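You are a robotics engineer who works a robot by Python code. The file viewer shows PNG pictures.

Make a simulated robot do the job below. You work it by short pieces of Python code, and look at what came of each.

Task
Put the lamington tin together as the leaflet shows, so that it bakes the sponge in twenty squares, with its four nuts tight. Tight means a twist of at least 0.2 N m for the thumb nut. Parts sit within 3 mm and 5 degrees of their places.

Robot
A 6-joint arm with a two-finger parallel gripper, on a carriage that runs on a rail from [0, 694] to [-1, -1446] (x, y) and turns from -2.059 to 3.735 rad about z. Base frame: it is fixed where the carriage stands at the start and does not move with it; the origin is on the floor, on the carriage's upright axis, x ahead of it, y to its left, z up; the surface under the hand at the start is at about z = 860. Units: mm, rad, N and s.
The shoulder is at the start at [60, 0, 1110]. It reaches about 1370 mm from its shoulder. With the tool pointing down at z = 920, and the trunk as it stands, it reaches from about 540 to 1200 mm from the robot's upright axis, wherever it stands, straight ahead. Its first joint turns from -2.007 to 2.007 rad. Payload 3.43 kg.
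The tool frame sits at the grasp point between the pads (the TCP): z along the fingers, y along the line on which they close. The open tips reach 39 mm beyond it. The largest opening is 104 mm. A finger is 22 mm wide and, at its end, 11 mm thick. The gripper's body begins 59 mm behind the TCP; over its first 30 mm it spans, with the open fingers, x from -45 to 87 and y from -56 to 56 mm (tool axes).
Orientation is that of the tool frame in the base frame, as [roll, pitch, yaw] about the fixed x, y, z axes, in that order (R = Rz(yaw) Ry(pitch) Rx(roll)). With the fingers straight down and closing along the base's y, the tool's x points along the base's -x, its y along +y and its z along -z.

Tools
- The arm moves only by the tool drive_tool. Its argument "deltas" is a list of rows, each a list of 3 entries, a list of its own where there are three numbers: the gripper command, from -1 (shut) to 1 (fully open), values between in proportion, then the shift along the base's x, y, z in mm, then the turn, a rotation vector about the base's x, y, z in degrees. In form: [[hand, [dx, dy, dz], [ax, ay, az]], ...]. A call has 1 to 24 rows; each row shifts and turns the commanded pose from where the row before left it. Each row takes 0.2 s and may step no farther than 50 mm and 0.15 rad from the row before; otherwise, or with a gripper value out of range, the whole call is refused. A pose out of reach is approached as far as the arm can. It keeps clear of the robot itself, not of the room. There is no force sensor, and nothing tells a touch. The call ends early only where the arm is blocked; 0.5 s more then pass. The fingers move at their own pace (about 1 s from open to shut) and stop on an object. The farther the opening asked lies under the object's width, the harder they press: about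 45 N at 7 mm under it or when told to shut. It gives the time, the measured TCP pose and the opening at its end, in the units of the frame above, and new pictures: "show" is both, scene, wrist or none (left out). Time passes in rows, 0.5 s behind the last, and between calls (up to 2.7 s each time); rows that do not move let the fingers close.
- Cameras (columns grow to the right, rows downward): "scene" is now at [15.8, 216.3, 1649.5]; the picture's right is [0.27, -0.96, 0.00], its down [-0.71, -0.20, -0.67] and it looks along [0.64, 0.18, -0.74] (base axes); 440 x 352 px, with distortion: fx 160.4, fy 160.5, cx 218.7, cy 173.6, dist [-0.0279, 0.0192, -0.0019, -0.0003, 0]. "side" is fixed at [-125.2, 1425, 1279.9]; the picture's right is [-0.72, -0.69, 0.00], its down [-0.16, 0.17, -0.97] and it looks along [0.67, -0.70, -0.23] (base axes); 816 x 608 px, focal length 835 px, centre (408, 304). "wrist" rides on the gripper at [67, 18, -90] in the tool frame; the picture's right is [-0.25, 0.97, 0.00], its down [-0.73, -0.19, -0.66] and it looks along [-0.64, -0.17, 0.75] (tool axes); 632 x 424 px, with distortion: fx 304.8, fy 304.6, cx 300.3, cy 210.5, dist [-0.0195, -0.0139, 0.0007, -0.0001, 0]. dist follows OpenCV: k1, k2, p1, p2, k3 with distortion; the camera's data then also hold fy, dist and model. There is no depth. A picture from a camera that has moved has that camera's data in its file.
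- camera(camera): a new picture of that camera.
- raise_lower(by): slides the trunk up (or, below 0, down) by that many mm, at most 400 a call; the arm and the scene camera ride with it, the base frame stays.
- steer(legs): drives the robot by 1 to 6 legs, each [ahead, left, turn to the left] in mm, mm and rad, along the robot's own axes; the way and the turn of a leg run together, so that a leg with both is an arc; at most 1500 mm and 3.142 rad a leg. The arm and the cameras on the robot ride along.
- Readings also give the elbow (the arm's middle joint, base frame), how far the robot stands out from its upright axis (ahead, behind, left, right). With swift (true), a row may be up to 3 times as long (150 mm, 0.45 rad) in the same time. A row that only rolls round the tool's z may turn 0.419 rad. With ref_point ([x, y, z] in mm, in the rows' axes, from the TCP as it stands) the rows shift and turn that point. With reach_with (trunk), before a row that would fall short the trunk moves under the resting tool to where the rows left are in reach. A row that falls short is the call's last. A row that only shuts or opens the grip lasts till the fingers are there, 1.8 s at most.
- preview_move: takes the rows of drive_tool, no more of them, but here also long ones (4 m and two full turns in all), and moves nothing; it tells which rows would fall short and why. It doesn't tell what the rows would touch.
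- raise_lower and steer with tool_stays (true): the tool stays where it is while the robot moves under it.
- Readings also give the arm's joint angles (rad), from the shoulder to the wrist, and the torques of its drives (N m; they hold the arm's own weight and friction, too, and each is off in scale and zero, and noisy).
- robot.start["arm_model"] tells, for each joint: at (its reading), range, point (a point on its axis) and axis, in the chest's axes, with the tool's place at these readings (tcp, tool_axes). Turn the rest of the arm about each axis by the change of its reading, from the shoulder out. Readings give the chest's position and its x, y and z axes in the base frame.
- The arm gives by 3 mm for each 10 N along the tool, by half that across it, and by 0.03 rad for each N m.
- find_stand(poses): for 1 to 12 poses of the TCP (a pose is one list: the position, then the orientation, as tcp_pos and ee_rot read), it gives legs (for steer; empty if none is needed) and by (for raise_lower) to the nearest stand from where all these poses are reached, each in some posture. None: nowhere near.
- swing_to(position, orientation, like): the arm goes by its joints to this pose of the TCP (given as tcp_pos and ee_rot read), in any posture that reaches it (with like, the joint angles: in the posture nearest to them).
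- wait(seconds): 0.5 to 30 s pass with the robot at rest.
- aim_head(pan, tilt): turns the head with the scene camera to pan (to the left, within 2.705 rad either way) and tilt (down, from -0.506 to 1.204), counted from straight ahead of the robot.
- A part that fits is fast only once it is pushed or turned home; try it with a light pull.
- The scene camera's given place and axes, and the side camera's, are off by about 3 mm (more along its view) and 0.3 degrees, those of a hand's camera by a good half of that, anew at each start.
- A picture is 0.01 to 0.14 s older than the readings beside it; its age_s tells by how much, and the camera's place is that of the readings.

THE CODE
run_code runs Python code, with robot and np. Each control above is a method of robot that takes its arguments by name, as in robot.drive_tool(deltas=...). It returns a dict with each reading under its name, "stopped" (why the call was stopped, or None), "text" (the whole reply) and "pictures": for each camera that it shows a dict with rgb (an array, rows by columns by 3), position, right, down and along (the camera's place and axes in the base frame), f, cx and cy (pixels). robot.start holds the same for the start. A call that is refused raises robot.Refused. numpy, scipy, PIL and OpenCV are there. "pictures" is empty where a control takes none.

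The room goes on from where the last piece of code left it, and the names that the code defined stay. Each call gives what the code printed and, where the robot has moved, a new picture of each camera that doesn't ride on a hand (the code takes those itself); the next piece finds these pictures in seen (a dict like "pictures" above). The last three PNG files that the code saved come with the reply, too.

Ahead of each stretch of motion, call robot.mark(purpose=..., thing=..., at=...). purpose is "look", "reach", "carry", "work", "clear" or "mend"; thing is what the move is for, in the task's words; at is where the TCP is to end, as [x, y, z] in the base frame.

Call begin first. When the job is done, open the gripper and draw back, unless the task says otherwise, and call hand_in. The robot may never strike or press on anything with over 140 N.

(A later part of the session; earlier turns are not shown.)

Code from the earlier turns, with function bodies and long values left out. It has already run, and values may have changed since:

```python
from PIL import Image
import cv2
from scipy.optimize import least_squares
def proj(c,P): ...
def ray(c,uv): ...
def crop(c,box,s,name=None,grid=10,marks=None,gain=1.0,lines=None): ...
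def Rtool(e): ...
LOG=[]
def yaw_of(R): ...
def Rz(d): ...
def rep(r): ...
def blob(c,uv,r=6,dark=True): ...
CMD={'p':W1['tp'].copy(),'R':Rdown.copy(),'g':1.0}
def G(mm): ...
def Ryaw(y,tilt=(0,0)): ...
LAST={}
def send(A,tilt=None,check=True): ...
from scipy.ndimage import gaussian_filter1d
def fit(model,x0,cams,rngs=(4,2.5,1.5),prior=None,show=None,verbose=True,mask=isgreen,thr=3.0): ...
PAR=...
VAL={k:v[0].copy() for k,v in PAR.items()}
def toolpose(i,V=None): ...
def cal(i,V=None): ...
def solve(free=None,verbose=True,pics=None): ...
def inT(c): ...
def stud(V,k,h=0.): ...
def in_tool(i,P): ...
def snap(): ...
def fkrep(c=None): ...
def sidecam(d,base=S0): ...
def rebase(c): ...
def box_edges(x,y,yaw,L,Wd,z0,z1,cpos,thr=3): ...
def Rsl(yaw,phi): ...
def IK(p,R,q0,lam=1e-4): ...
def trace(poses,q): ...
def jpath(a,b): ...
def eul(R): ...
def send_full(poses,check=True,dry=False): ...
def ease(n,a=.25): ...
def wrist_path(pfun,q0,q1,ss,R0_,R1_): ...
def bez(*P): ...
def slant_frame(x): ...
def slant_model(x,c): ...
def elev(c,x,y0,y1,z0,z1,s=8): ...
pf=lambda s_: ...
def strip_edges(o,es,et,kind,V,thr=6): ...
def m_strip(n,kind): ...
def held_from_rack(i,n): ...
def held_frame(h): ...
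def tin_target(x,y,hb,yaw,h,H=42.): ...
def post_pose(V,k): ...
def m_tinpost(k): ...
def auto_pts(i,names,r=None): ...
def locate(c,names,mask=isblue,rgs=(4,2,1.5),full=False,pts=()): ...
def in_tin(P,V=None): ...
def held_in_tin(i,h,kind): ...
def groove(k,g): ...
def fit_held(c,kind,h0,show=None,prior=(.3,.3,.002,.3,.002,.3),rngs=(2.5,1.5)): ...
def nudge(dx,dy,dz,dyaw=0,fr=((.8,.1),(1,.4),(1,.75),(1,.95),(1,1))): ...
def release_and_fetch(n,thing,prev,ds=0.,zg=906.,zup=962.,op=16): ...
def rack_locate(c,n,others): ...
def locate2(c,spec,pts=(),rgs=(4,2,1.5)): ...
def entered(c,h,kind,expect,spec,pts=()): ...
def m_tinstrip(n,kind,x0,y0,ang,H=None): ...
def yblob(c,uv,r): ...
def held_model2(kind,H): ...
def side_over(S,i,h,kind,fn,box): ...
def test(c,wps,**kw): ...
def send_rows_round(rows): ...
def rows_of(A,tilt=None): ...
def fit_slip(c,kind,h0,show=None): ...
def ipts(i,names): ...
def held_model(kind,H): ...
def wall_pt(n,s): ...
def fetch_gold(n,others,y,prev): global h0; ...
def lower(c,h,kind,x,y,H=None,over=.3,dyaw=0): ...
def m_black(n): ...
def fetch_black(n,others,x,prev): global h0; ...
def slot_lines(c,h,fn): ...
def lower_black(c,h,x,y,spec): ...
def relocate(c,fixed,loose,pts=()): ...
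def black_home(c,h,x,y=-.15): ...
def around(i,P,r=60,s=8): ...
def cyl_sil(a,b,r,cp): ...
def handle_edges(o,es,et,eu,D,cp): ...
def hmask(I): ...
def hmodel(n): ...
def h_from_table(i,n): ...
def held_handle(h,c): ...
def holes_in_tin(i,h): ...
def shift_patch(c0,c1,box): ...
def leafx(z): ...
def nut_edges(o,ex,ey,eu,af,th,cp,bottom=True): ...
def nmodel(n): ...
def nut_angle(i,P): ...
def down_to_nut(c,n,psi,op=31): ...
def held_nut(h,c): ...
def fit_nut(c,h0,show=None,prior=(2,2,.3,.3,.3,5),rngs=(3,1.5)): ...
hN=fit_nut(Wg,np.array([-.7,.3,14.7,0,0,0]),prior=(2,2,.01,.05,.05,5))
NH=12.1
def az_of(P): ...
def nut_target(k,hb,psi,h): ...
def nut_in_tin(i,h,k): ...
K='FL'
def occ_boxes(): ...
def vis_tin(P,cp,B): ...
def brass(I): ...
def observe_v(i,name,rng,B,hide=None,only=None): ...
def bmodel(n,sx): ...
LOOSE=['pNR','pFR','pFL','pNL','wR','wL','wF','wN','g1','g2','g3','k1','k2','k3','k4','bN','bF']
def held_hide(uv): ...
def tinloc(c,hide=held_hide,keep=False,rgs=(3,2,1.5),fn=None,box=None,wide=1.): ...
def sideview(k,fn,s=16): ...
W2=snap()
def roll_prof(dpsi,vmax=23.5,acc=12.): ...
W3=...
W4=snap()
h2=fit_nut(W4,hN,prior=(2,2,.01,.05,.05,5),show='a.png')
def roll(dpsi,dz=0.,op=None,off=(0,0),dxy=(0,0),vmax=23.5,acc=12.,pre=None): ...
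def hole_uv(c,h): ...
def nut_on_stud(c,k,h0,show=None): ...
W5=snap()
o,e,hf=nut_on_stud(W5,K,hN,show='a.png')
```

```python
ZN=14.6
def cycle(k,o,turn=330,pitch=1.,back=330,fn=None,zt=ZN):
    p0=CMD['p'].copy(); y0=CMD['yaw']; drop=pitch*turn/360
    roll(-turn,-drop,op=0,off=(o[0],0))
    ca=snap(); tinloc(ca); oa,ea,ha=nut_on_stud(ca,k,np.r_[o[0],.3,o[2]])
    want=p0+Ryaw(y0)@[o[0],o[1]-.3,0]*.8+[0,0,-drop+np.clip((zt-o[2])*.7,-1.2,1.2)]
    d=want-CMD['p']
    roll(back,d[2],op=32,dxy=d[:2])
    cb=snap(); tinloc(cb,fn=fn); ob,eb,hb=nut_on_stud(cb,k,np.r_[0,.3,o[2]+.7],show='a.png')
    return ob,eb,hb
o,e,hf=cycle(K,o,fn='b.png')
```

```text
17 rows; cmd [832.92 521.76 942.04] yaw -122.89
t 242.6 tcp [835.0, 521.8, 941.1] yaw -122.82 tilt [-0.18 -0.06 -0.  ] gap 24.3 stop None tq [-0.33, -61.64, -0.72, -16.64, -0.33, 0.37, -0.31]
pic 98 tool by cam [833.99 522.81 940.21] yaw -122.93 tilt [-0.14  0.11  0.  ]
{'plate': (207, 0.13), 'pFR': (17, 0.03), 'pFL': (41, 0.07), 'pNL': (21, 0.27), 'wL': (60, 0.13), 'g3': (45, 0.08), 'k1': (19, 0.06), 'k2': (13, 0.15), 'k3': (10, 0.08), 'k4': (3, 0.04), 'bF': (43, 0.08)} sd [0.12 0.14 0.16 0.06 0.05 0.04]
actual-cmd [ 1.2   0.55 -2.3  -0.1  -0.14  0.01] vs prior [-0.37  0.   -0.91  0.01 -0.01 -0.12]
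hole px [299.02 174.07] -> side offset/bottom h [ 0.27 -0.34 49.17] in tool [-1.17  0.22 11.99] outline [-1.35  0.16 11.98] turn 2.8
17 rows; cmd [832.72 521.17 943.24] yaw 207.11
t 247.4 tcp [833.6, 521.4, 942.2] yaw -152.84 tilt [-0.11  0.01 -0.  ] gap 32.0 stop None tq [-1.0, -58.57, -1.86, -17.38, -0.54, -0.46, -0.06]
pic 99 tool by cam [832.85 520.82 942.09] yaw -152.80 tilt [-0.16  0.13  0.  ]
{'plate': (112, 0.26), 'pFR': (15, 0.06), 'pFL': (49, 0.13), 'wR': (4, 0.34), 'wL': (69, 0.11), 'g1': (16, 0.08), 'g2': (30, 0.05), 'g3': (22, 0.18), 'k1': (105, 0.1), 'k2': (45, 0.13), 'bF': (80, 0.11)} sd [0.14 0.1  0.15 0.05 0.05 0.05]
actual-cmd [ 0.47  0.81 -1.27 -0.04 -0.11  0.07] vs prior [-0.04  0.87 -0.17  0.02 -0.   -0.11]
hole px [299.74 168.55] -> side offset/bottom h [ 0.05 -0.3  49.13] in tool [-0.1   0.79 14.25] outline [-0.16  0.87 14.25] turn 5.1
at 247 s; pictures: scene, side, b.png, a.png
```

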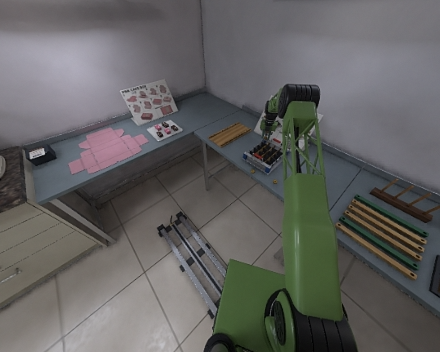

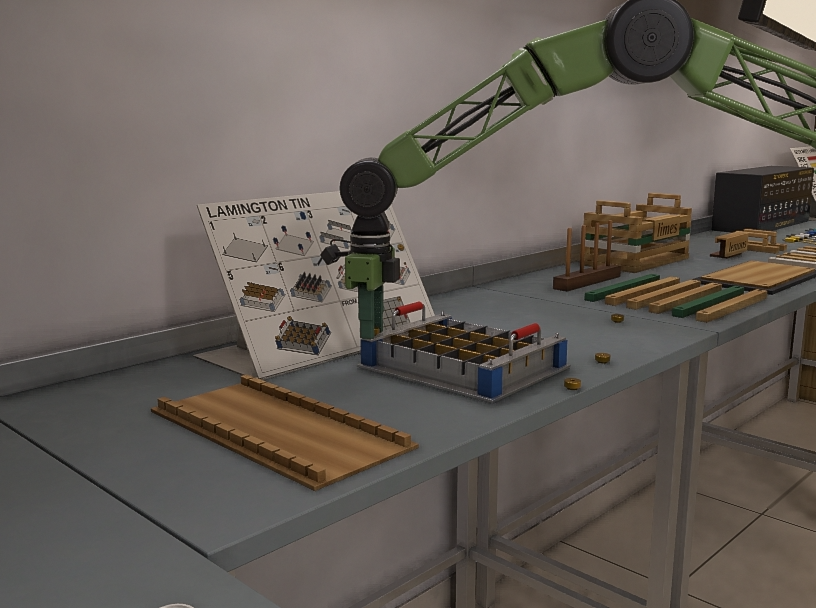

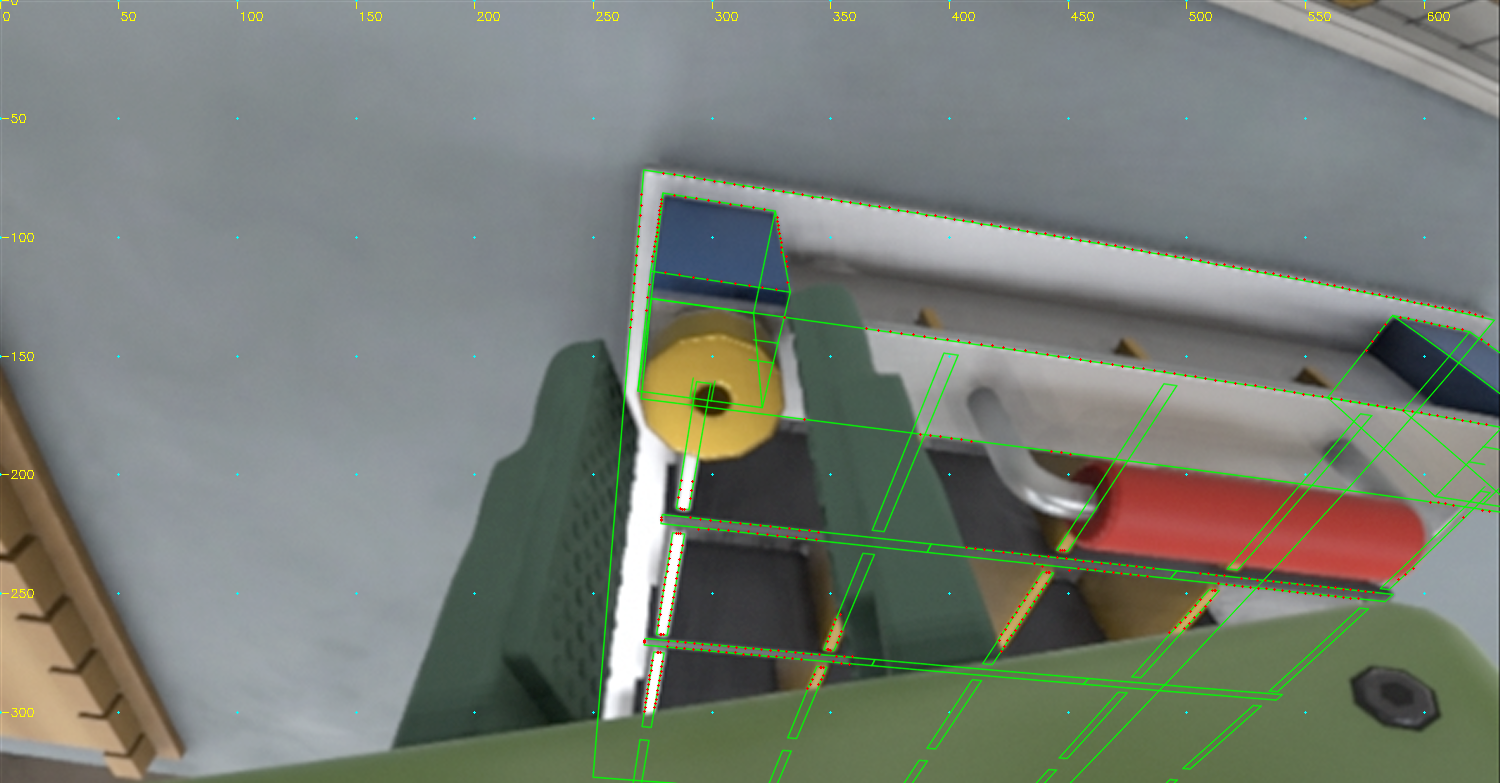

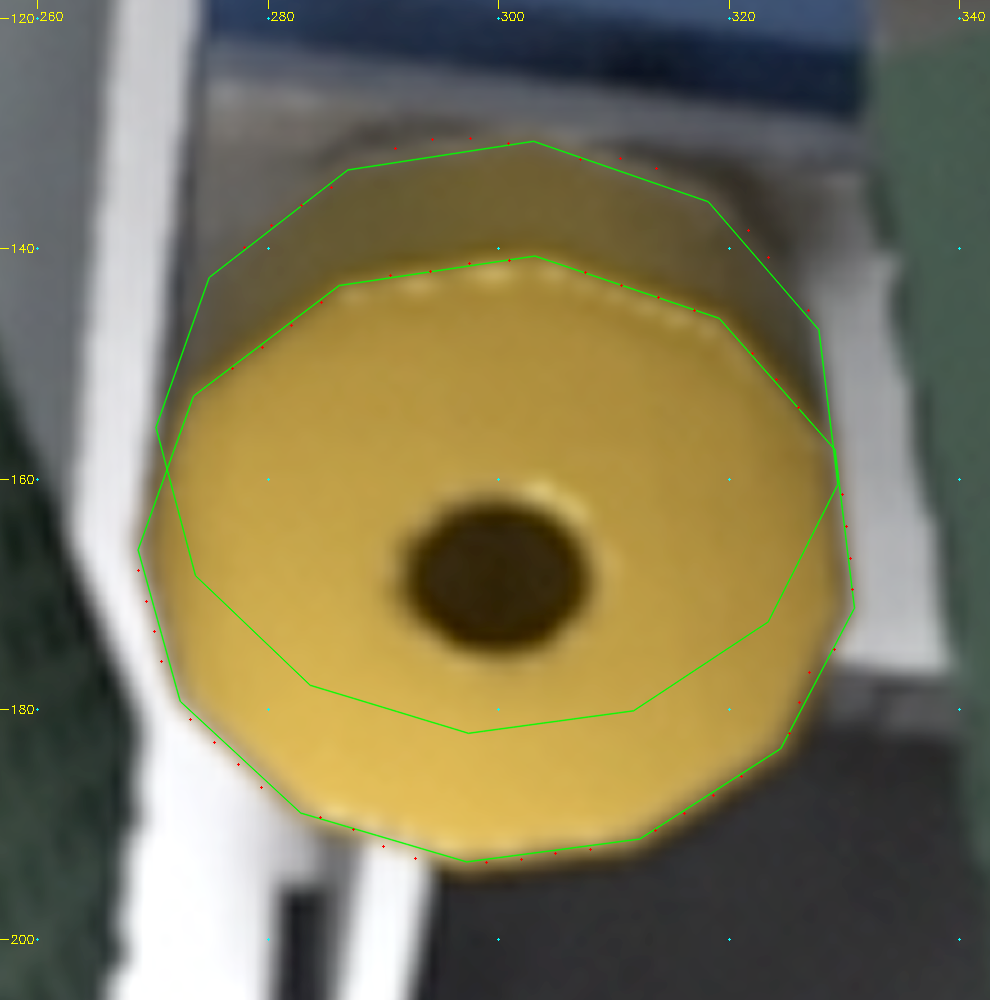

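```python
HL=[51.07,50.16,49.13]
for j in range(3):
    o,e,hf=cycle(K,o,fn='b.png'); HL.append(round(e[2],2))
    assert .6<HL[-2]-HL[-1]<1.25 and np.abs(o[:2]-[0,.3]).max()<1.5
print(HL); S3=sideview(K,'c.png')
```

```text
17 rows; cmd [832.68 521.21 942.32] yaw -122.89
t 252.1 tcp [833.6, 522.4, 942.2] yaw -122.93 tilt [ 0.15  0.01 -0.  ] gap 25.9 stop None tq [-4.49, -60.49, -1.26, -17.74, -0.08, -0.4, -0.6]
pic 100 tool by cam [832.44 521.35 940.72] yaw -122.89 tilt [ 0.11 -0.1   0.  ]
{'plate': (207, 0.16), 'pFR': (18, 0.07), 'pFL': (44, 0.11), 'pNL': (21, 0.19), 'wL': (59, 0.18), 'g3': (47, 0.07), 'k1': (23, 0.09), 'k2': (11, 0.1), 'k3': (9, 0.09), 'bF': (43, 0.08)} sd [0.12 0.13 0.16 0.06 0.04 0.04]
actual-cmd [ 0.79  0.11 -2.04 -0.09  0.15 -0.12] vs prior [ 0.45 -0.55 -1.18  0.02 -0.07 -0.07]
hole px [298.33 169.93] -> side offset/bottom h [ 0.25 -0.33 48.29] in tool [-0.06  0.21 13.4 ] outline [-0.26  0.16 13.4 ] turn 3.7
17 rows; cmd [832.83 520.78 942.57] yaw 207.11
t 256.8 tcp [834.2, 522.5, 940.4] yaw -152.96 tilt [-0.1   0.27 -0.  ] gap 32.5 stop None tq [-1.18, -61.01, -0.09, -17.06, -0.55, -0.43, -0.08]
pic 101 tool by cam [833.67 523.08 940.  ] yaw -152.87 tilt [-0.11  0.23 -0.  ]
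{'plate': (114, 0.26), 'pFR': (12, 0.05), 'pFL': (45, 0.09), 'wL': (68, 0.22), 'g1': (14, 0.1), 'g2': (29, 0.1), 'g3': (21, 0.17), 'k1': (75, 0.16), 'k2': (44, 0.09), 'bF': (75, 0.15)} sd [0.14 0.11 0.15 0.05 0.05 0.05]
actual-cmd [ 1.19  1.35 -2.39 -0.2  -0.12  0.27] vs prior [ 0.08 -0.65 -0.03 -0.01  0.02 -0.18]
hole px [299.75 171.46] -> side offset/bottom h [ 0.05 -0.33 48.28] in tool [-0.87  0.6  13.31] outline [-0.92  0.63 13.31] turn 6.3
17 rows; cmd [832.52 521.12 941.65] yaw -122.89
t 261.7 tcp [832.6, 521.9, 938.9] yaw -123.28 tilt [0.1  0.04 0.  ] gap 25.6 stop None tq [-3.17, -61.68, -1.23, -15.71, -0.11, -0.41, -0.87]
pic 102 tool by cam [833.01 521.42 939.14] yaw -123.19 tilt [-0.08  0.08  0.  ]
{'plate': (207, 0.1), 'pFR': (17, 0.07), 'pFL': (42, 0.06), 'pNL': (21, 0.2), 'wL': (57, 0.18), 'g3': (46, 0.09), 'k1': (21, 0.09), 'k2': (8, 0.11), 'k3': (8, 0.1), 'k4': (2, 0.07), 'bF': (42, 0.09)} sd [0.12 0.13 0.15 0.06 0.05 0.04]
actual-cmd [ 1.18  0.65 -2.78 -0.31  0.01  0.05] vs prior [ 0.89  0.1  -0.15  0.   -0.01  0.04]
hole px [298.59 172.13] -> side offset/bottom h [ 0.21 -0.27 47.87] in tool [-0.48  0.22 12.41] outline [-0.33  0.25 12.41] turn 4.6
17 rows; cmd [832.31 520.25 942.55] yaw 207.11
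t 266.5 tcp [833.0, 522.8, 941.2] yaw -152.84 tilt [-0.03 -0.02  0.  ] gap 31.5 stop None tq [-1.55, -60.73, -1.08, -16.45, -0.38, -0.35, -0.29]
pic 103 tool by cam [831.89 520.58 941.42] yaw -152.84 tilt [-0.03  0.09 -0.  ]
{'plate': (114, 0.17), 'pFR': (14, 0.04), 'pFL': (44, 0.08), 'wL': (68, 0.21), 'g1': (14, 0.07), 'g2': (28, 0.09), 'g3': (20, 0.09), 'k1': (74, 0.11), 'k2': (44, 0.1), 'bF': (77, 0.18)} sd [0.13 0.1  0.15 0.05 0.05 0.05]
actual-cmd [ 1.11  0.4  -1.95 -0.03 -0.    0.05] vs prior [ 0.97 -1.04 -0.7   0.03  0.01 -0.08]
hole px [296.43 168.05] -> side offset/bottom h [ 0.03 -0.27 47.46] in tool [ 0.28 -0.51 14.56] outline [ 0.22 -0.41 14.56] turn 7.2
17 rows; cmd [832.41 520.14 941.64] yaw -122.89
t 271.5 tcp [832.4, 520.9, 940.5] yaw -122.93 tilt [-0.05 -0.08 -0.  ] gap 25.0 stop None tq [-0.75, -58.8, -1.22, -16.83, -0.6, -0.57, -0.23]
pic 104 tool by cam [832.39 520.63 938.13] yaw -122.92 tilt [ 0.01  0.05 -0.  ]
{'plate': (207, 0.12), 'pFR': (17, 0.06), 'pFL': (46, 0.07), 'pNL': (21, 0.31), 'wL': (63, 0.12), 'g3': (46, 0.1), 'k1': (20, 0.08), 'k2': (11, 0.08), 'k3': (10, 0.08), 'k4': (3, 0.06), 'bF': (44, 0.09)} sd [0.12 0.13 0.15 0.06 0.04 0.04]
actual-cmd [ 0.23 -0.01 -2.68 -0.1  -0.01 -0.01] vs prior [ 0.25 -0.63 -0.36  0.01  0.   -0.06]
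hole px [297.31 167.17] -> side offset/bottom h [ 0.21 -0.27 47.16] in tool [ 1.46  0.19 13.2 ] outline [ 1.32  0.17 13.2 ] turn 16.9
17 rows; cmd [832.22 520.93 941.66] yaw 207.11
t 276.2 tcp [834.3, 524.2, 939.5] yaw -152.90 tilt [0.   0.07 0.  ] gap 31.5 stop None tq [-0.38, -58.74, -0.75, -16.9, -0.59, -0.61, -0.14]
pic 105 tool by cam [833.91 522.29 938.41] yaw -152.86 tilt [-0.03  0.08  0.  ]
{'plate': (110, 0.16), 'pFR': (12, 0.04), 'pFL': (40, 0.1), 'wL': (66, 0.09), 'g1': (10, 0.08), 'g2': (29, 0.11), 'g3': (13, 0.16), 'k1': (71, 0.16), 'k2': (42, 0.1), 'bF': (77, 0.13)} sd [0.14 0.1  0.15 0.05 0.05 0.05]
actual-cmd [ 1.74  1.91 -2.83 -0.09  0.    0.06] vs prior [-0.15 -0.41 -0.12  0.02 -0.02 -0.1 ]
hole px [301.47 171.81] -> side offset/bottom h [ 0.05 -0.32 46.97] in tool [-1.19  1.25 13.27] outline [-1.23  1.17 13.27] turn 7.0
Traceback (most recent call last):
  File "code119", line 4, in <module>
    assert .6<HL[-2]-HL[-1]<1.25 and np.abs(o[:2]-[0,.3]).max()<1.5
           ^^^^^^^^^^^^^^^^^^^^^^^^^^^^^^^^^^^^^^^^^^^^^^^^^^^^^^^^
AssertionError
at 276 s; pictures: scene, side, b.png, a.png
```

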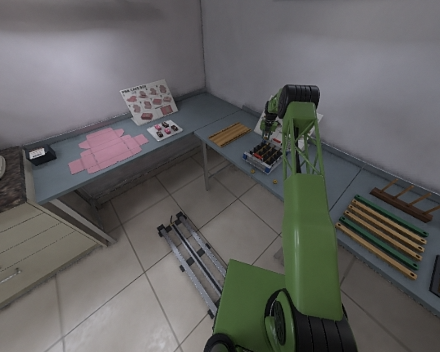

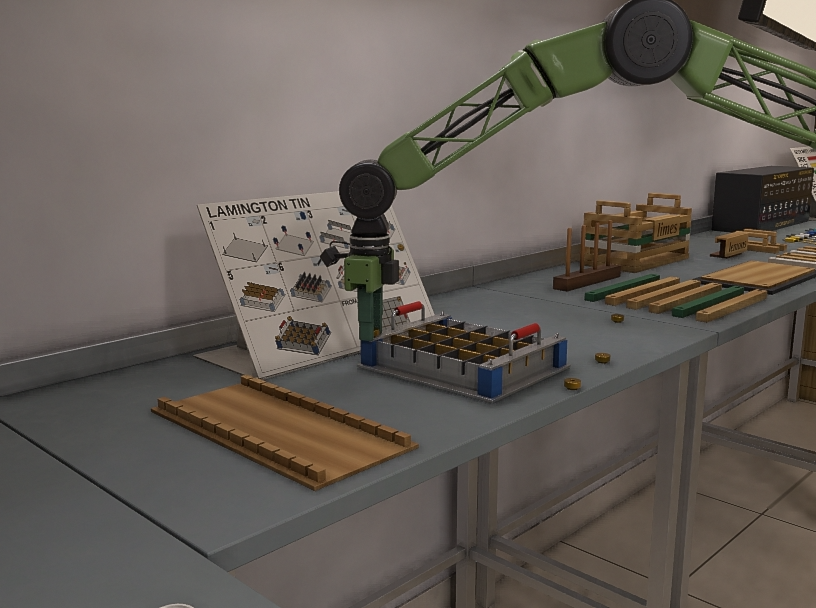

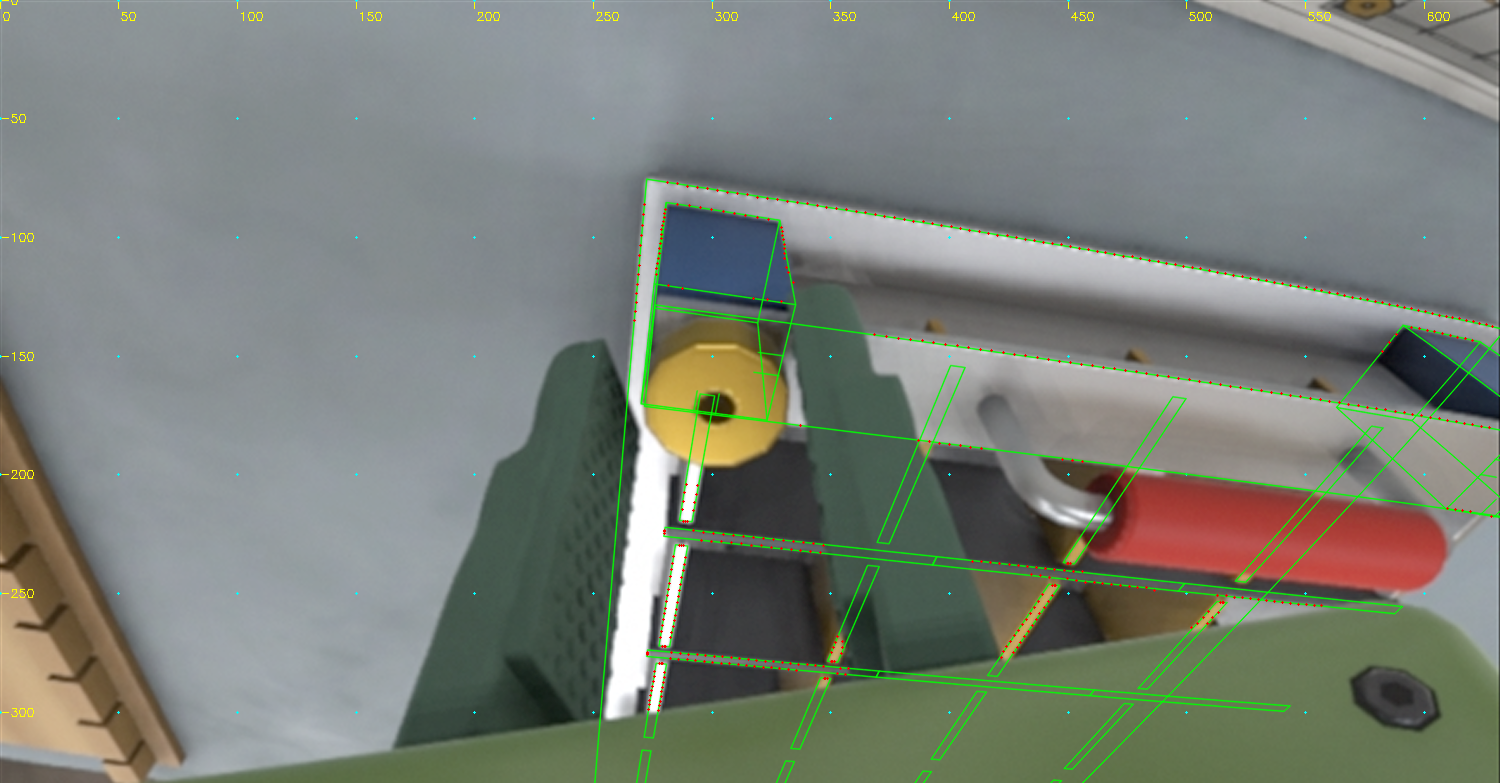

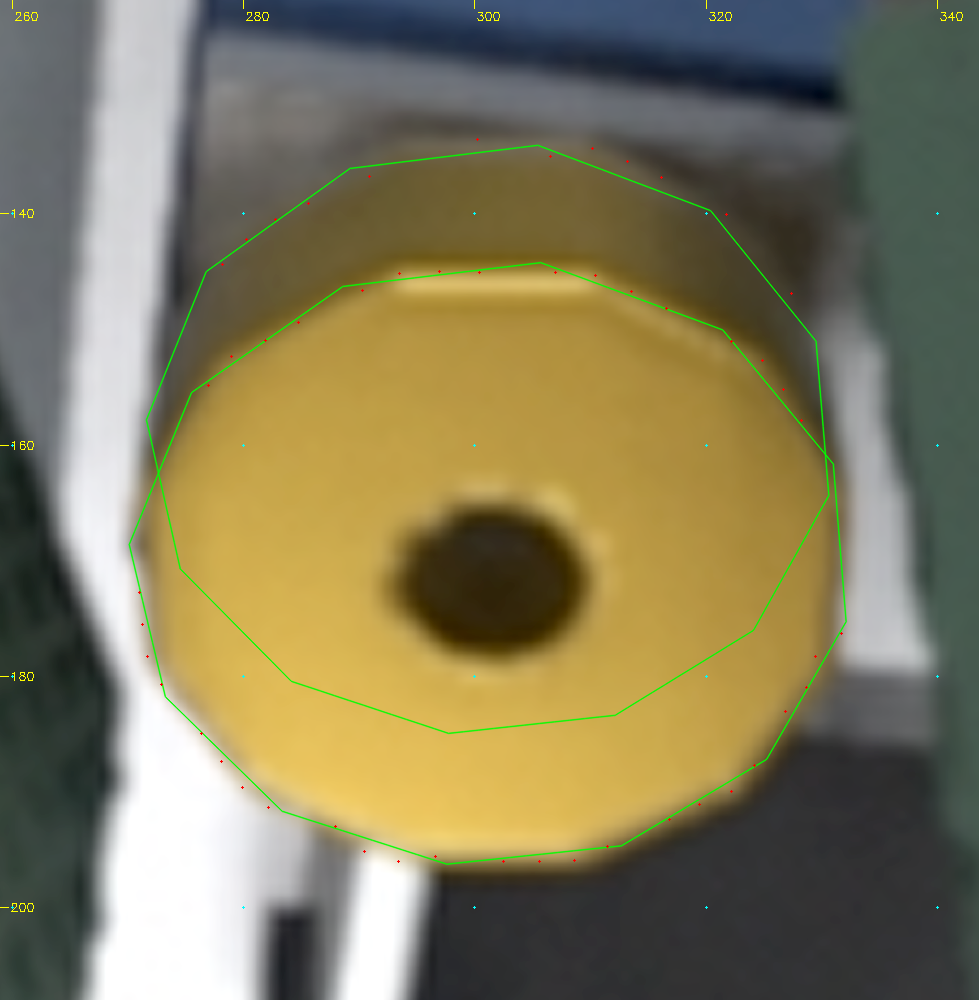

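```python
ims=[crop(cal(i),(255,95,375,205),4,None,20,gain=1.3) for i in(93,97,99,101,103,105)]
Image.fromarray(np.vstack([np.hstack(ims[:3]),np.hstack(ims[3:])])).save('a.png')
ims=[crop(cal(i),(240,95,360,205),4,None,20,gain=1.5) for i in(96,98,100,102,104,104)]
Image.fromarray(np.vstack([np.hstack(ims[:3]),np.hstack(ims[3:])])).save('b.png')
S4=sideview(K,'c.png')
for i in(97,99,101,103,105):
    tinloc(LOG[i]); print(i,tinloc.parts['bF'],tinloc.parts['pFL'])
```

```text
{'plate': (112, 0.24), 'pFR': (14, 0.05), 'pFL': (47, 0.11), 'wR': (5, 0.68), 'wL': (68, 0.12), 'g1': (14, 0.07), 'g2': (29, 0.1), 'g3': (21, 0.11), 'k1': (75, 0.12), 'k2': (45, 0.1), 'bF': (79, 0.15)} sd [0.14 0.1  0.15 0.05 0.05 0.05]
actual-cmd [ 0.75  0.38 -1.88  0.09 -0.1   0.21] vs prior [ 0.07 -0.27 -0.45  0.03  0.01 -0.02]
97 [-1.19  0.45  0.04] [ 0.24  0.02 -0.28]
{'plate': (112, 0.26), 'pFR': (15, 0.06), 'pFL': (49, 0.12), 'wR': (4, 0.33), 'wL': (69, 0.12), 'g1': (16, 0.08), 'g2': (30, 0.05), 'g3': (22, 0.18), 'k1': (105, 0.1), 'k2': (45, 0.13), 'bF': (80, 0.12)} sd [0.14 0.1  0.15 0.05 0.05 0.05]
actual-cmd [ 0.47  0.81 -1.27 -0.04 -0.11  0.07] vs prior [-0.04  0.87 -0.17  0.02 -0.   -0.11]
99 [-1.19  0.45  0.02] [ 0.24  0.05 -0.43]
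{'plate': (114, 0.26), 'pFR': (12, 0.05), 'pFL': (45, 0.09), 'wL': (68, 0.22), 'g1': (14, 0.1), 'g2': (29, 0.11), 'g3': (21, 0.17), 'k1': (75, 0.16), 'k2': (44, 0.1), 'bF': (75, 0.15)} sd [0.14 0.11 0.15 0.05 0.05 0.05]
actual-cmd [ 1.19  1.35 -2.39 -0.2  -0.12  0.27] vs prior [ 0.08 -0.65 -0.03 -0.01  0.02 -0.18]
101 [-1.16  0.45  0.07] [ 0.26 -0.08 -0.3 ]
{'plate': (114, 0.17), 'pFR': (14, 0.05), 'pFL': (44, 0.08), 'wL': (68, 0.21), 'g1': (14, 0.07), 'g2': (28, 0.09), 'g3': (20, 0.1), 'k1': (73, 0.11), 'k2': (44, 0.1), 'bF': (78, 0.2)} sd [0.13 0.1  0.15 0.05 0.05 0.05]
actual-cmd [ 1.1   0.4  -1.95 -0.03 -0.    0.05] vs prior [ 0.97 -1.04 -0.7   0.03  0.01 -0.08]
103 [0.33 0.45 0.17] [ 0.22 -0.08 -0.34]
{'plate': (110, 0.15), 'pFR': (12, 0.04), 'pFL': (40, 0.1), 'wL': (66, 0.09), 'g1': (10, 0.07), 'g2': (29, 0.11), 'g3': (13, 0.15), 'k1': (71, 0.15), 'k2': (42, 0.09), 'bF': (77, 0.14)} sd [0.14 0.1  0.15 0.05 0.05 0.05]
actual-cmd [ 1.73  1.91 -2.83 -0.09  0.    0.06] vs prior [-0.15 -0.41 -0.12  0.02 -0.02 -0.1 ]
105 [0.37 0.45 0.18] [ 0.24 -0.04 -0.27]
at 276 s; pictures: a.png, b.png, c.png
```

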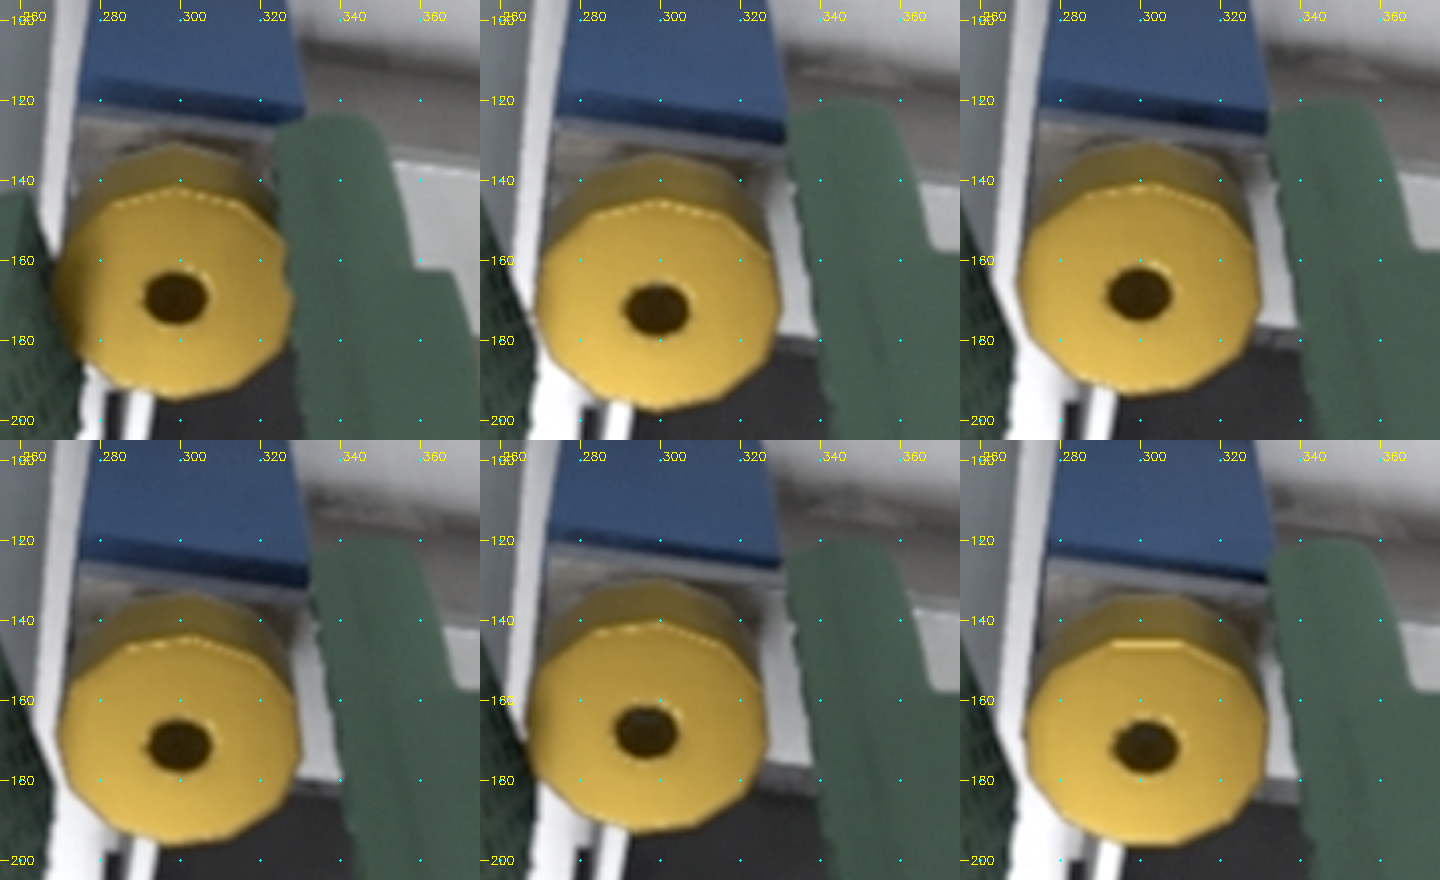

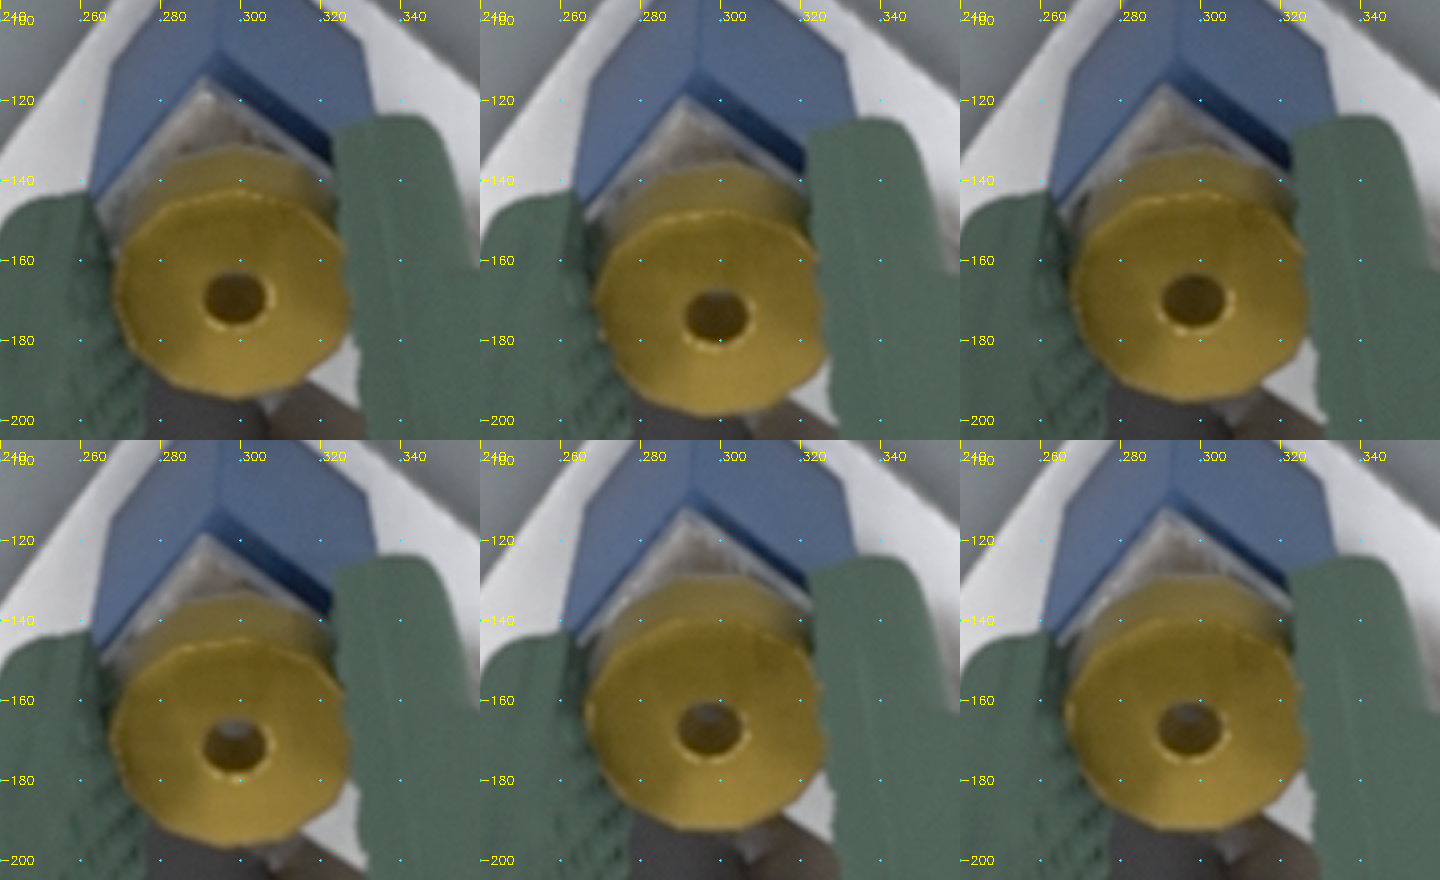

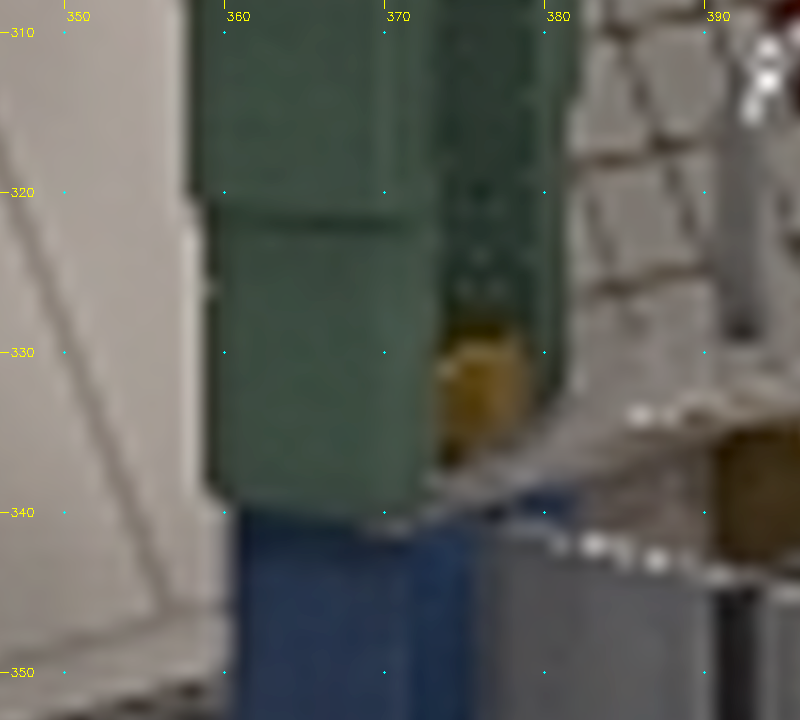

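```python
ids=[92,93,95,96,97,98,99,100,101]
for i in ids: tinloc(LOG[i])
sv={k:VAL[k].copy() for k in VAL}
PAR['bF']=[VAL['bF'].copy(),np.array([1,1,.3])]; PAR['bh']=[np.array([45.3]),np.array([2.])]
for n in LOOSE:
    if n!='bF': PAR[n]=[VAL[n].copy(),np.array({'p':[.3,.3,.5],'w':[.6,.6,.15],'g':[.35,.2,.08],'k':[.35,.25,.08],'b':[.5,.5,.2]}[n[0]])]
solve(free=['c%d'%i for i in ids]+LOOSE+['bh'],pics=ids,verbose=['bh','bF','pFL','wL'])
for i in ids: print(i,VAL['c%d'%i]-sv['c%d'%i])
def nut_turn(c,o,sect=None):
    ct=inT(c); A=np.radians(np.arange(0,360,1.5)); rr=np.arange(10.8,14.5,.04)
    P=np.stack([o[0]+rr[None]*np.cos(A)[:,None],o[1]+rr[None]*np.sin(A)[:,None],np.full((len(A),len(rr)),o[2])],-1)
    uv=proj(ct,P).astype(np.float32); I=cv2.remap(c['rgb'].astype(np.float32),uv[...,0],uv[...,1],cv2.INTER_CUBIC); g=I[...,0]-I[...,2]
    d=-gaussian_filter1d(g,7,axis=1,order=1,mode='nearest'); r=rr[d.argmax(1)]; deg=np.degrees(A)
    m=((deg>=135)&(deg<225))|(deg<45)|(deg>=315) if sect is None else np.ones(len(A),bool)
    M=np.stack([np.ones_like(A),np.cos(A),np.sin(A),np.cos(2*A),np.sin(2*A),np.cos(12*A),np.sin(12*A)],1)[m]
    x=least_squares(lambda x:M@x-r[m],np.r_[12.5,np.zeros(6)],loss='soft_l1',f_scale=.08).x
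    return round((np.degrees(np.arctan2(x[6],x[5]))/12+30)%30-15,1),round(np.hypot(x[5],x[6]),3),x[:3].round(2)
for i in range(91,106):
    c_=LOG[i]
    if i>91:
        cc=cal(i); uv=hole_uv(c_,[0,.3,13.5]); d=ray(cc,uv)[0]; s=stud(VAL,K,0); t=((s-cc['position'])[:2]@d[:2])/(d[:2]@d[:2]); oo=in_tool(i,cc['position']+d*t)
    if i<=93: oo=hN[:3]
    print(i,oo,nut_turn(c_,oo),c_['r']['joint torques'][6],c_['r']['finger_gap'])
```

```text
{'plate': (117, 0.16), 'pFR': (18, 0.04), 'pFL': (31, 0.12), 'wR': (17, 0.1), 'wL': (71, 0.17), 'g1': (33, 0.09), 'g2': (42, 0.08), 'g3': (27, 0.16), 'k1': (102, 0.11), 'k2': (57, 0.09), 'k3': (6, 0.07), 'bF': (93, 0.08)} sd [0.13 0.11 0.15 0.05 0.05 0.04]
actual-cmd [ 0.44  1.11 -0.8  -0.32 -0.05  0.21] vs prior [-0.13 -0.31  0.24  0.06  0.04  0.01]
{'plate': (113, 0.24), 'pFR': (16, 0.06), 'pFL': (49, 0.12), 'wR': (3, 0.12), 'wL': (71, 0.14), 'g1': (20, 0.06), 'g2': (37, 0.1), 'g3': (19, 0.2), 'k1': (108, 0.09), 'k2': (40, 0.14), 'bF': (85, 0.14)} sd [0.13 0.1  0.15 0.05 0.05 0.05]
actual-cmd [ 0.69  0.85 -0.11 -0.28 -0.06  0.18] vs prior [-0.06 -0.71 -0.65  0.07 -0.02 -0.01]
{'plate': (24, 0.25), 'pFL': (14, 0.11), 'wL': (36, 0.2), 'g2': (7, 0.17), 'g3': (21, 0.14), 'k1': (28, 0.19), 'bF': (66, 0.3)} sd [0.2  0.13 0.25 0.07 0.07 0.09]
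actual-cmd [ 0.29 -0.06  1.98  0.22  0.13 -0.14] vs prior [-0.45  0.6  -0.66  0.05  0.01  0.06]
{'plate': (207, 0.15), 'pFR': (19, 0.05), 'pFL': (48, 0.08), 'pNL': (23, 0.19), 'wL': (64, 0.2), 'g2': (9, 0.1), 'g3': (48, 0.09), 'k1': (20, 0.07), 'k2': (20, 0.11), 'k3': (7, 0.05), 'k4': (8, 0.13), 'bF': (40, 0.04)} sd [0.12 0.14 0.15 0.06 0.04 0.04]
actual-cmd [ 0.35  0.14  1.1   0.12 -0.12 -0.03] vs prior [ 0.45  0.16 -0.09 -0.03 -0.06 -0.03]
{'plate': (112, 0.24), 'pFR': (14, 0.05), 'pFL': (47, 0.1), 'wR': (4, 0.53), 'wL': (68, 0.12), 'g1': (14, 0.06), 'g2': (29, 0.1), 'g3': (21, 0.11), 'k1': (75, 0.12), 'k2': (45, 0.1), 'bF': (79, 0.15)} sd [0.14 0.1  0.15 0.05 0.05 0.05]
actual-cmd [ 0.74  0.38 -1.88  0.09 -0.1   0.21] vs prior [ 0.06 -0.27 -0.46  0.03  0.02 -0.02]
{'plate': (207, 0.13), 'pFR': (17, 0.03), 'pFL': (41, 0.07), 'pNL': (21, 0.27), 'wL': (60, 0.13), 'g3': (45, 0.09), 'k1': (19, 0.06), 'k2': (13, 0.16), 'k3': (10, 0.1), 'k4': (3, 0.06), 'bF': (41, 0.04)} sd [0.12 0.13 0.16 0.06 0.05 0.04]
actual-cmd [ 1.2   0.56 -2.28 -0.1  -0.14  0.01] vs prior [-0.37  0.01 -0.89  0.02 -0.01 -0.11]
{'plate': (112, 0.26), 'pFR': (15, 0.06), 'pFL': (49, 0.12), 'wR': (4, 0.33), 'wL': (69, 0.12), 'g1': (16, 0.08), 'g2': (30, 0.05), 'g3': (22, 0.18), 'k1': (105, 0.11), 'k2': (45, 0.13), 'bF': (80, 0.12)} sd [0.14 0.1  0.15 0.05 0.05 0.05]
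actual-cmd [ 0.47  0.81 -1.27 -0.04 -0.11  0.07] vs prior [-0.04  0.87 -0.17  0.02 -0.   -0.11]
{'plate': (207, 0.16), 'pFR': (18, 0.07), 'pFL': (44, 0.1), 'pNL': (21, 0.19), 'wL': (59, 0.18), 'g3': (47, 0.07), 'k1': (23, 0.1), 'k2': (11, 0.1), 'k3': (9, 0.09), 'bF': (43, 0.09)} sd [0.12 0.13 0.16 0.06 0.04 0.04]
actual-cmd [ 0.79  0.11 -2.04 -0.09  0.15 -0.12] vs prior [ 0.45 -0.55 -1.18  0.02 -0.07 -0.07]
{'plate': (114, 0.26), 'pFR': (12, 0.05), 'pFL': (45, 0.09), 'wL': (68, 0.22), 'g1': (14, 0.1), 'g2': (29, 0.1), 'g3': (21, 0.17), 'k1': (74, 0.16), 'k2': (44, 0.1), 'bF': (75, 0.15)} sd [0.14 0.11 0.15 0.05 0.05 0.05]
actual-cmd [ 1.19  1.35 -2.39 -0.2  -0.12  0.27] vs prior [ 0.08 -0.65 -0.03 -0.01  0.02 -0.18]
pFL [ 0.25  0.01 -0.39] +- [0.05 0.04 0.12]
wL [ 0.27  0.23 -0.01] +- [0.07 0.05 0.03]
bF [-0.97  0.45 -0.  ] +- [0.06 1.   0.04]
bh [45.76] +- [0.1]
92 [ 0.09  0.09  0.16  0.02  0.01 -0.04]
93 [ 0.2   0.07  0.19  0.02  0.02 -0.07]
95 [-0.06 -0.2  -0.48  0.02 -0.06  0.03]
96 [-0.13  0.15  0.03 -0.    0.02  0.03]
97 [ 0.03 -0.01  0.02  0.03  0.01 -0.03]
98 [-0.13  0.1   0.02  0.    0.    0.01]
99 [ 0.03 -0.   -0.    0.02  0.01 -0.04]
100 [-0.17  0.14  0.01 -0.    0.    0.02]
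101 [-0.    0.08 -0.01 -0.01  0.   -0.02]
91 [-0.68  0.34 14.7 ] (np.float64(0.0), np.float64(0.152), array([12.81,  0.07, -0.04])) -0.33 25.8
92 [-0.68  0.34 14.7 ] (np.float64(-0.0), np.float64(0.154), array([12.66,  0.03, -0.12])) -0.35 25.8
93 [-0.68  0.34 14.7 ] (np.float64(0.6), np.float64(0.156), array([12.66, -0.05, -0.11])) -0.18 25.8
94 [-0.67  0.2  14.55] (np.float64(1.0), np.float64(0.183), array([12.57,  0.02,  0.06])) -0.28 25.8
95 [-1.12  0.11 15.32] (np.float64(0.3), np.float64(0.122), array([12.75,  0.21,  0.11])) -0.47 25.8
96 [-0.53  0.19 14.42] (np.float64(0.2), np.float64(0.167), array([12.6 ,  0.07, -0.21])) -0.38 25.8
97 [-0.7   0.4  12.37] (np.float64(0.3), np.float64(0.185), array([12.57,  0.02,  0.09])) -0.34 31.5
98 [-1.15  0.22 11.96] (np.float64(4.9), np.float64(0.154), array([12.6 ,  0.02, -0.17])) -0.31 24.3
99 [-0.13  0.79 14.29] (np.float64(5.5), np.float64(0.168), array([12.61, -0.01,  0.09])) -0.06 32.0
100 [-0.03  0.23 13.35] (np.float64(5.2), np.float64(0.161), array([12.7 , -0.01, -0.22])) -0.6 25.9
101 [-0.89  0.6  13.33] (np.float64(5.5), np.float64(0.168), array([12.58,  0.03,  0.05])) -0.08 32.5
102 [-0.48  0.21 12.39] (np.float64(5.8), np.float64(0.133), array([12.59,  0.33, -0.09])) -0.87 25.6
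103 [ 0.29 -0.51 14.57] (np.float64(6.2), np.float64(0.166), array([12.58, -0.01,  0.1 ])) -0.29 31.5
104 [ 1.46  0.19 13.19] (np.float64(14.6), np.float64(0.109), array([12.65,  0.09, -0.11])) -0.23 25.0
105 [-1.19  1.24 13.25] (np.float64(14.7), np.float64(0.149), array([12.64,  0.01,  0.03])) -0.14 31.5
at 276 s; pictures: none, as the robot has not moved
```

```python
def nut_state(c,k,hide=held_hide,fn=None,z=14.):
    import io,contextlib
    with contextlib.redirect_stdout(io.StringIO()): tinloc(c,fn=fn)
    i=c['id']; cc=cal(i); s=stud(VAL,k,0); uv=hole_uv(c,[0,.3,z])
    def onax(d):
        t=((s-cc['position'])[:2]@d[:2])/(d[:2]@d[:2]); return cc['position']+d*t
    P=onax(ray(cc,uv)[0]); o=in_tool(i,P); hh=in_tin(P)[2]-NH
    a,amp,x=nut_turn(c,o)
    hf=fit(held_nut,np.r_[o,0,0,a],[inT(c)],rngs=(2.5,1.5),prior=(2,2,.01,.05,.05,.01),verbose=False)
    p,R=toolpose(i); P2=onax((p+R@hf[:3])-cc['position']); h2=in_tin(P2)[2]-NH
    dy=(yaw_of(R)-c['cmd'][3]+180)%360-180; dr=(yaw_of(Rtool(c['r']['ee_rot']))-c['cmd'][3]+180)%360-180
    print('pic %d h hole %.2f outline %.2f | in tool %s turn %.1f (%.2f) | lag %.2f/%.2f tq7 %.2f gap %.1f | act-cmd %s vs prior %s bar %s'%(i,hh,h2,np.round(o,2),a,amp,dy,dr,c['r']['joint torques'][6],c['r']['finger_gap'],np.round(p-c['cmd'][:3],1),np.round((VAL['c%d'%i]-PAR['c%d'%i][0])[[0,1,5]],2),[np.round(tinloc.parts[n],2) for n in('bF','bN') if n in tinloc.parts]))
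    return dict(o=o,h=hh,h2=h2,a=a,lag=dy)
VAL['bF']=np.array([.35,.45,.15]); VAL['bh'][0]=45.6
st=nut_state(LOG[105],K); o=st['o']
d=Ryaw(CMD['yaw'])@[o[0],o[1]-.3,0]*.7+[0,0,1.8]
a=np.r_[CMD['p'],CMD['yaw'],CMD['g']]; send([a+np.r_[d,0,0]*f for f in(.7,1)])
Wa=snap(); st=nut_state(Wa,K)
roll(-40,-.1,op=0,vmax=12,acc=6)
Wb=snap(); st2=nut_state(Wb,K)
Image.fromarray(np.hstack([crop(cal(c_['id']),(245,95,375,205),5.5,None,20,gain=1.3) for c_ in(Wa,Wb)])).save('a.png')
```

```text
pic 105 h hole 46.94 outline 47.03 | in tool [-1.23  1.23 13.31] turn 14.8 (0.15) | lag -0.11/-0.01 tq7 -0.14 gap 31.5 | act-cmd [ 1.8  2.  -2.8] vs prior [-0.12 -0.36 -0.12] bar [array([0.56, 0.45, 0.21])]
2 rows; cmd [831.75 519.96 943.46] yaw 207.11
t 276.9 tcp [833.6, 522.6, 940.8] yaw -153.07 tilt [0.06 0.09 0.  ] gap 31.5 stop None tq [-1.86, -60.24, -1.21, -17.15, -0.3, -0.5, -0.29]
pic 106 tool by cam [833.53 522.17 940.89] yaw -152.98 tilt [ 0.05 -0.08 -0.  ]
pic 106 h hole 47.04 outline 47.03 | in tool [-0.12  0.87 14.99] turn 14.3 (0.15) | lag -0.27/-0.18 tq7 -0.29 gap 31.5 | act-cmd [ 1.4  2.1 -2.8] vs prior [-0.4  -0.36 -0.14] bar [array([0.52, 0.45, 0.15])]
6 rows; cmd [831.75 519.96 943.36] yaw 167.11
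t 278.9 tcp [833.1, 522.2, 940.9] yaw 167.85 tilt [ 0.05  0.05 -0.  ] gap 25.4 stop None tq [-0.52, -60.08, 0.14, -17.79, -0.28, 0.08, 0.01]
pic 107 tool by cam [832.23 522.47 941.64] yaw 167.70 tilt [ 0.01  0.03 -0.  ]
pic 107 h hole 46.74 outline 46.70 | in tool [ 0.47  0.18 15.37] turn 5.7 (0.16) | lag 0.65/0.74 tq7 0.01 gap 25.4 | act-cmd [ 1.2  1.7 -2.7] vs prior [ 0.25 -0.64 -0.02] bar [array([0.47, 0.45, 0.12]), array([ 0.07, -0.5 , -0.02])]
at 279 s; pictures: scene, side, a.png
```

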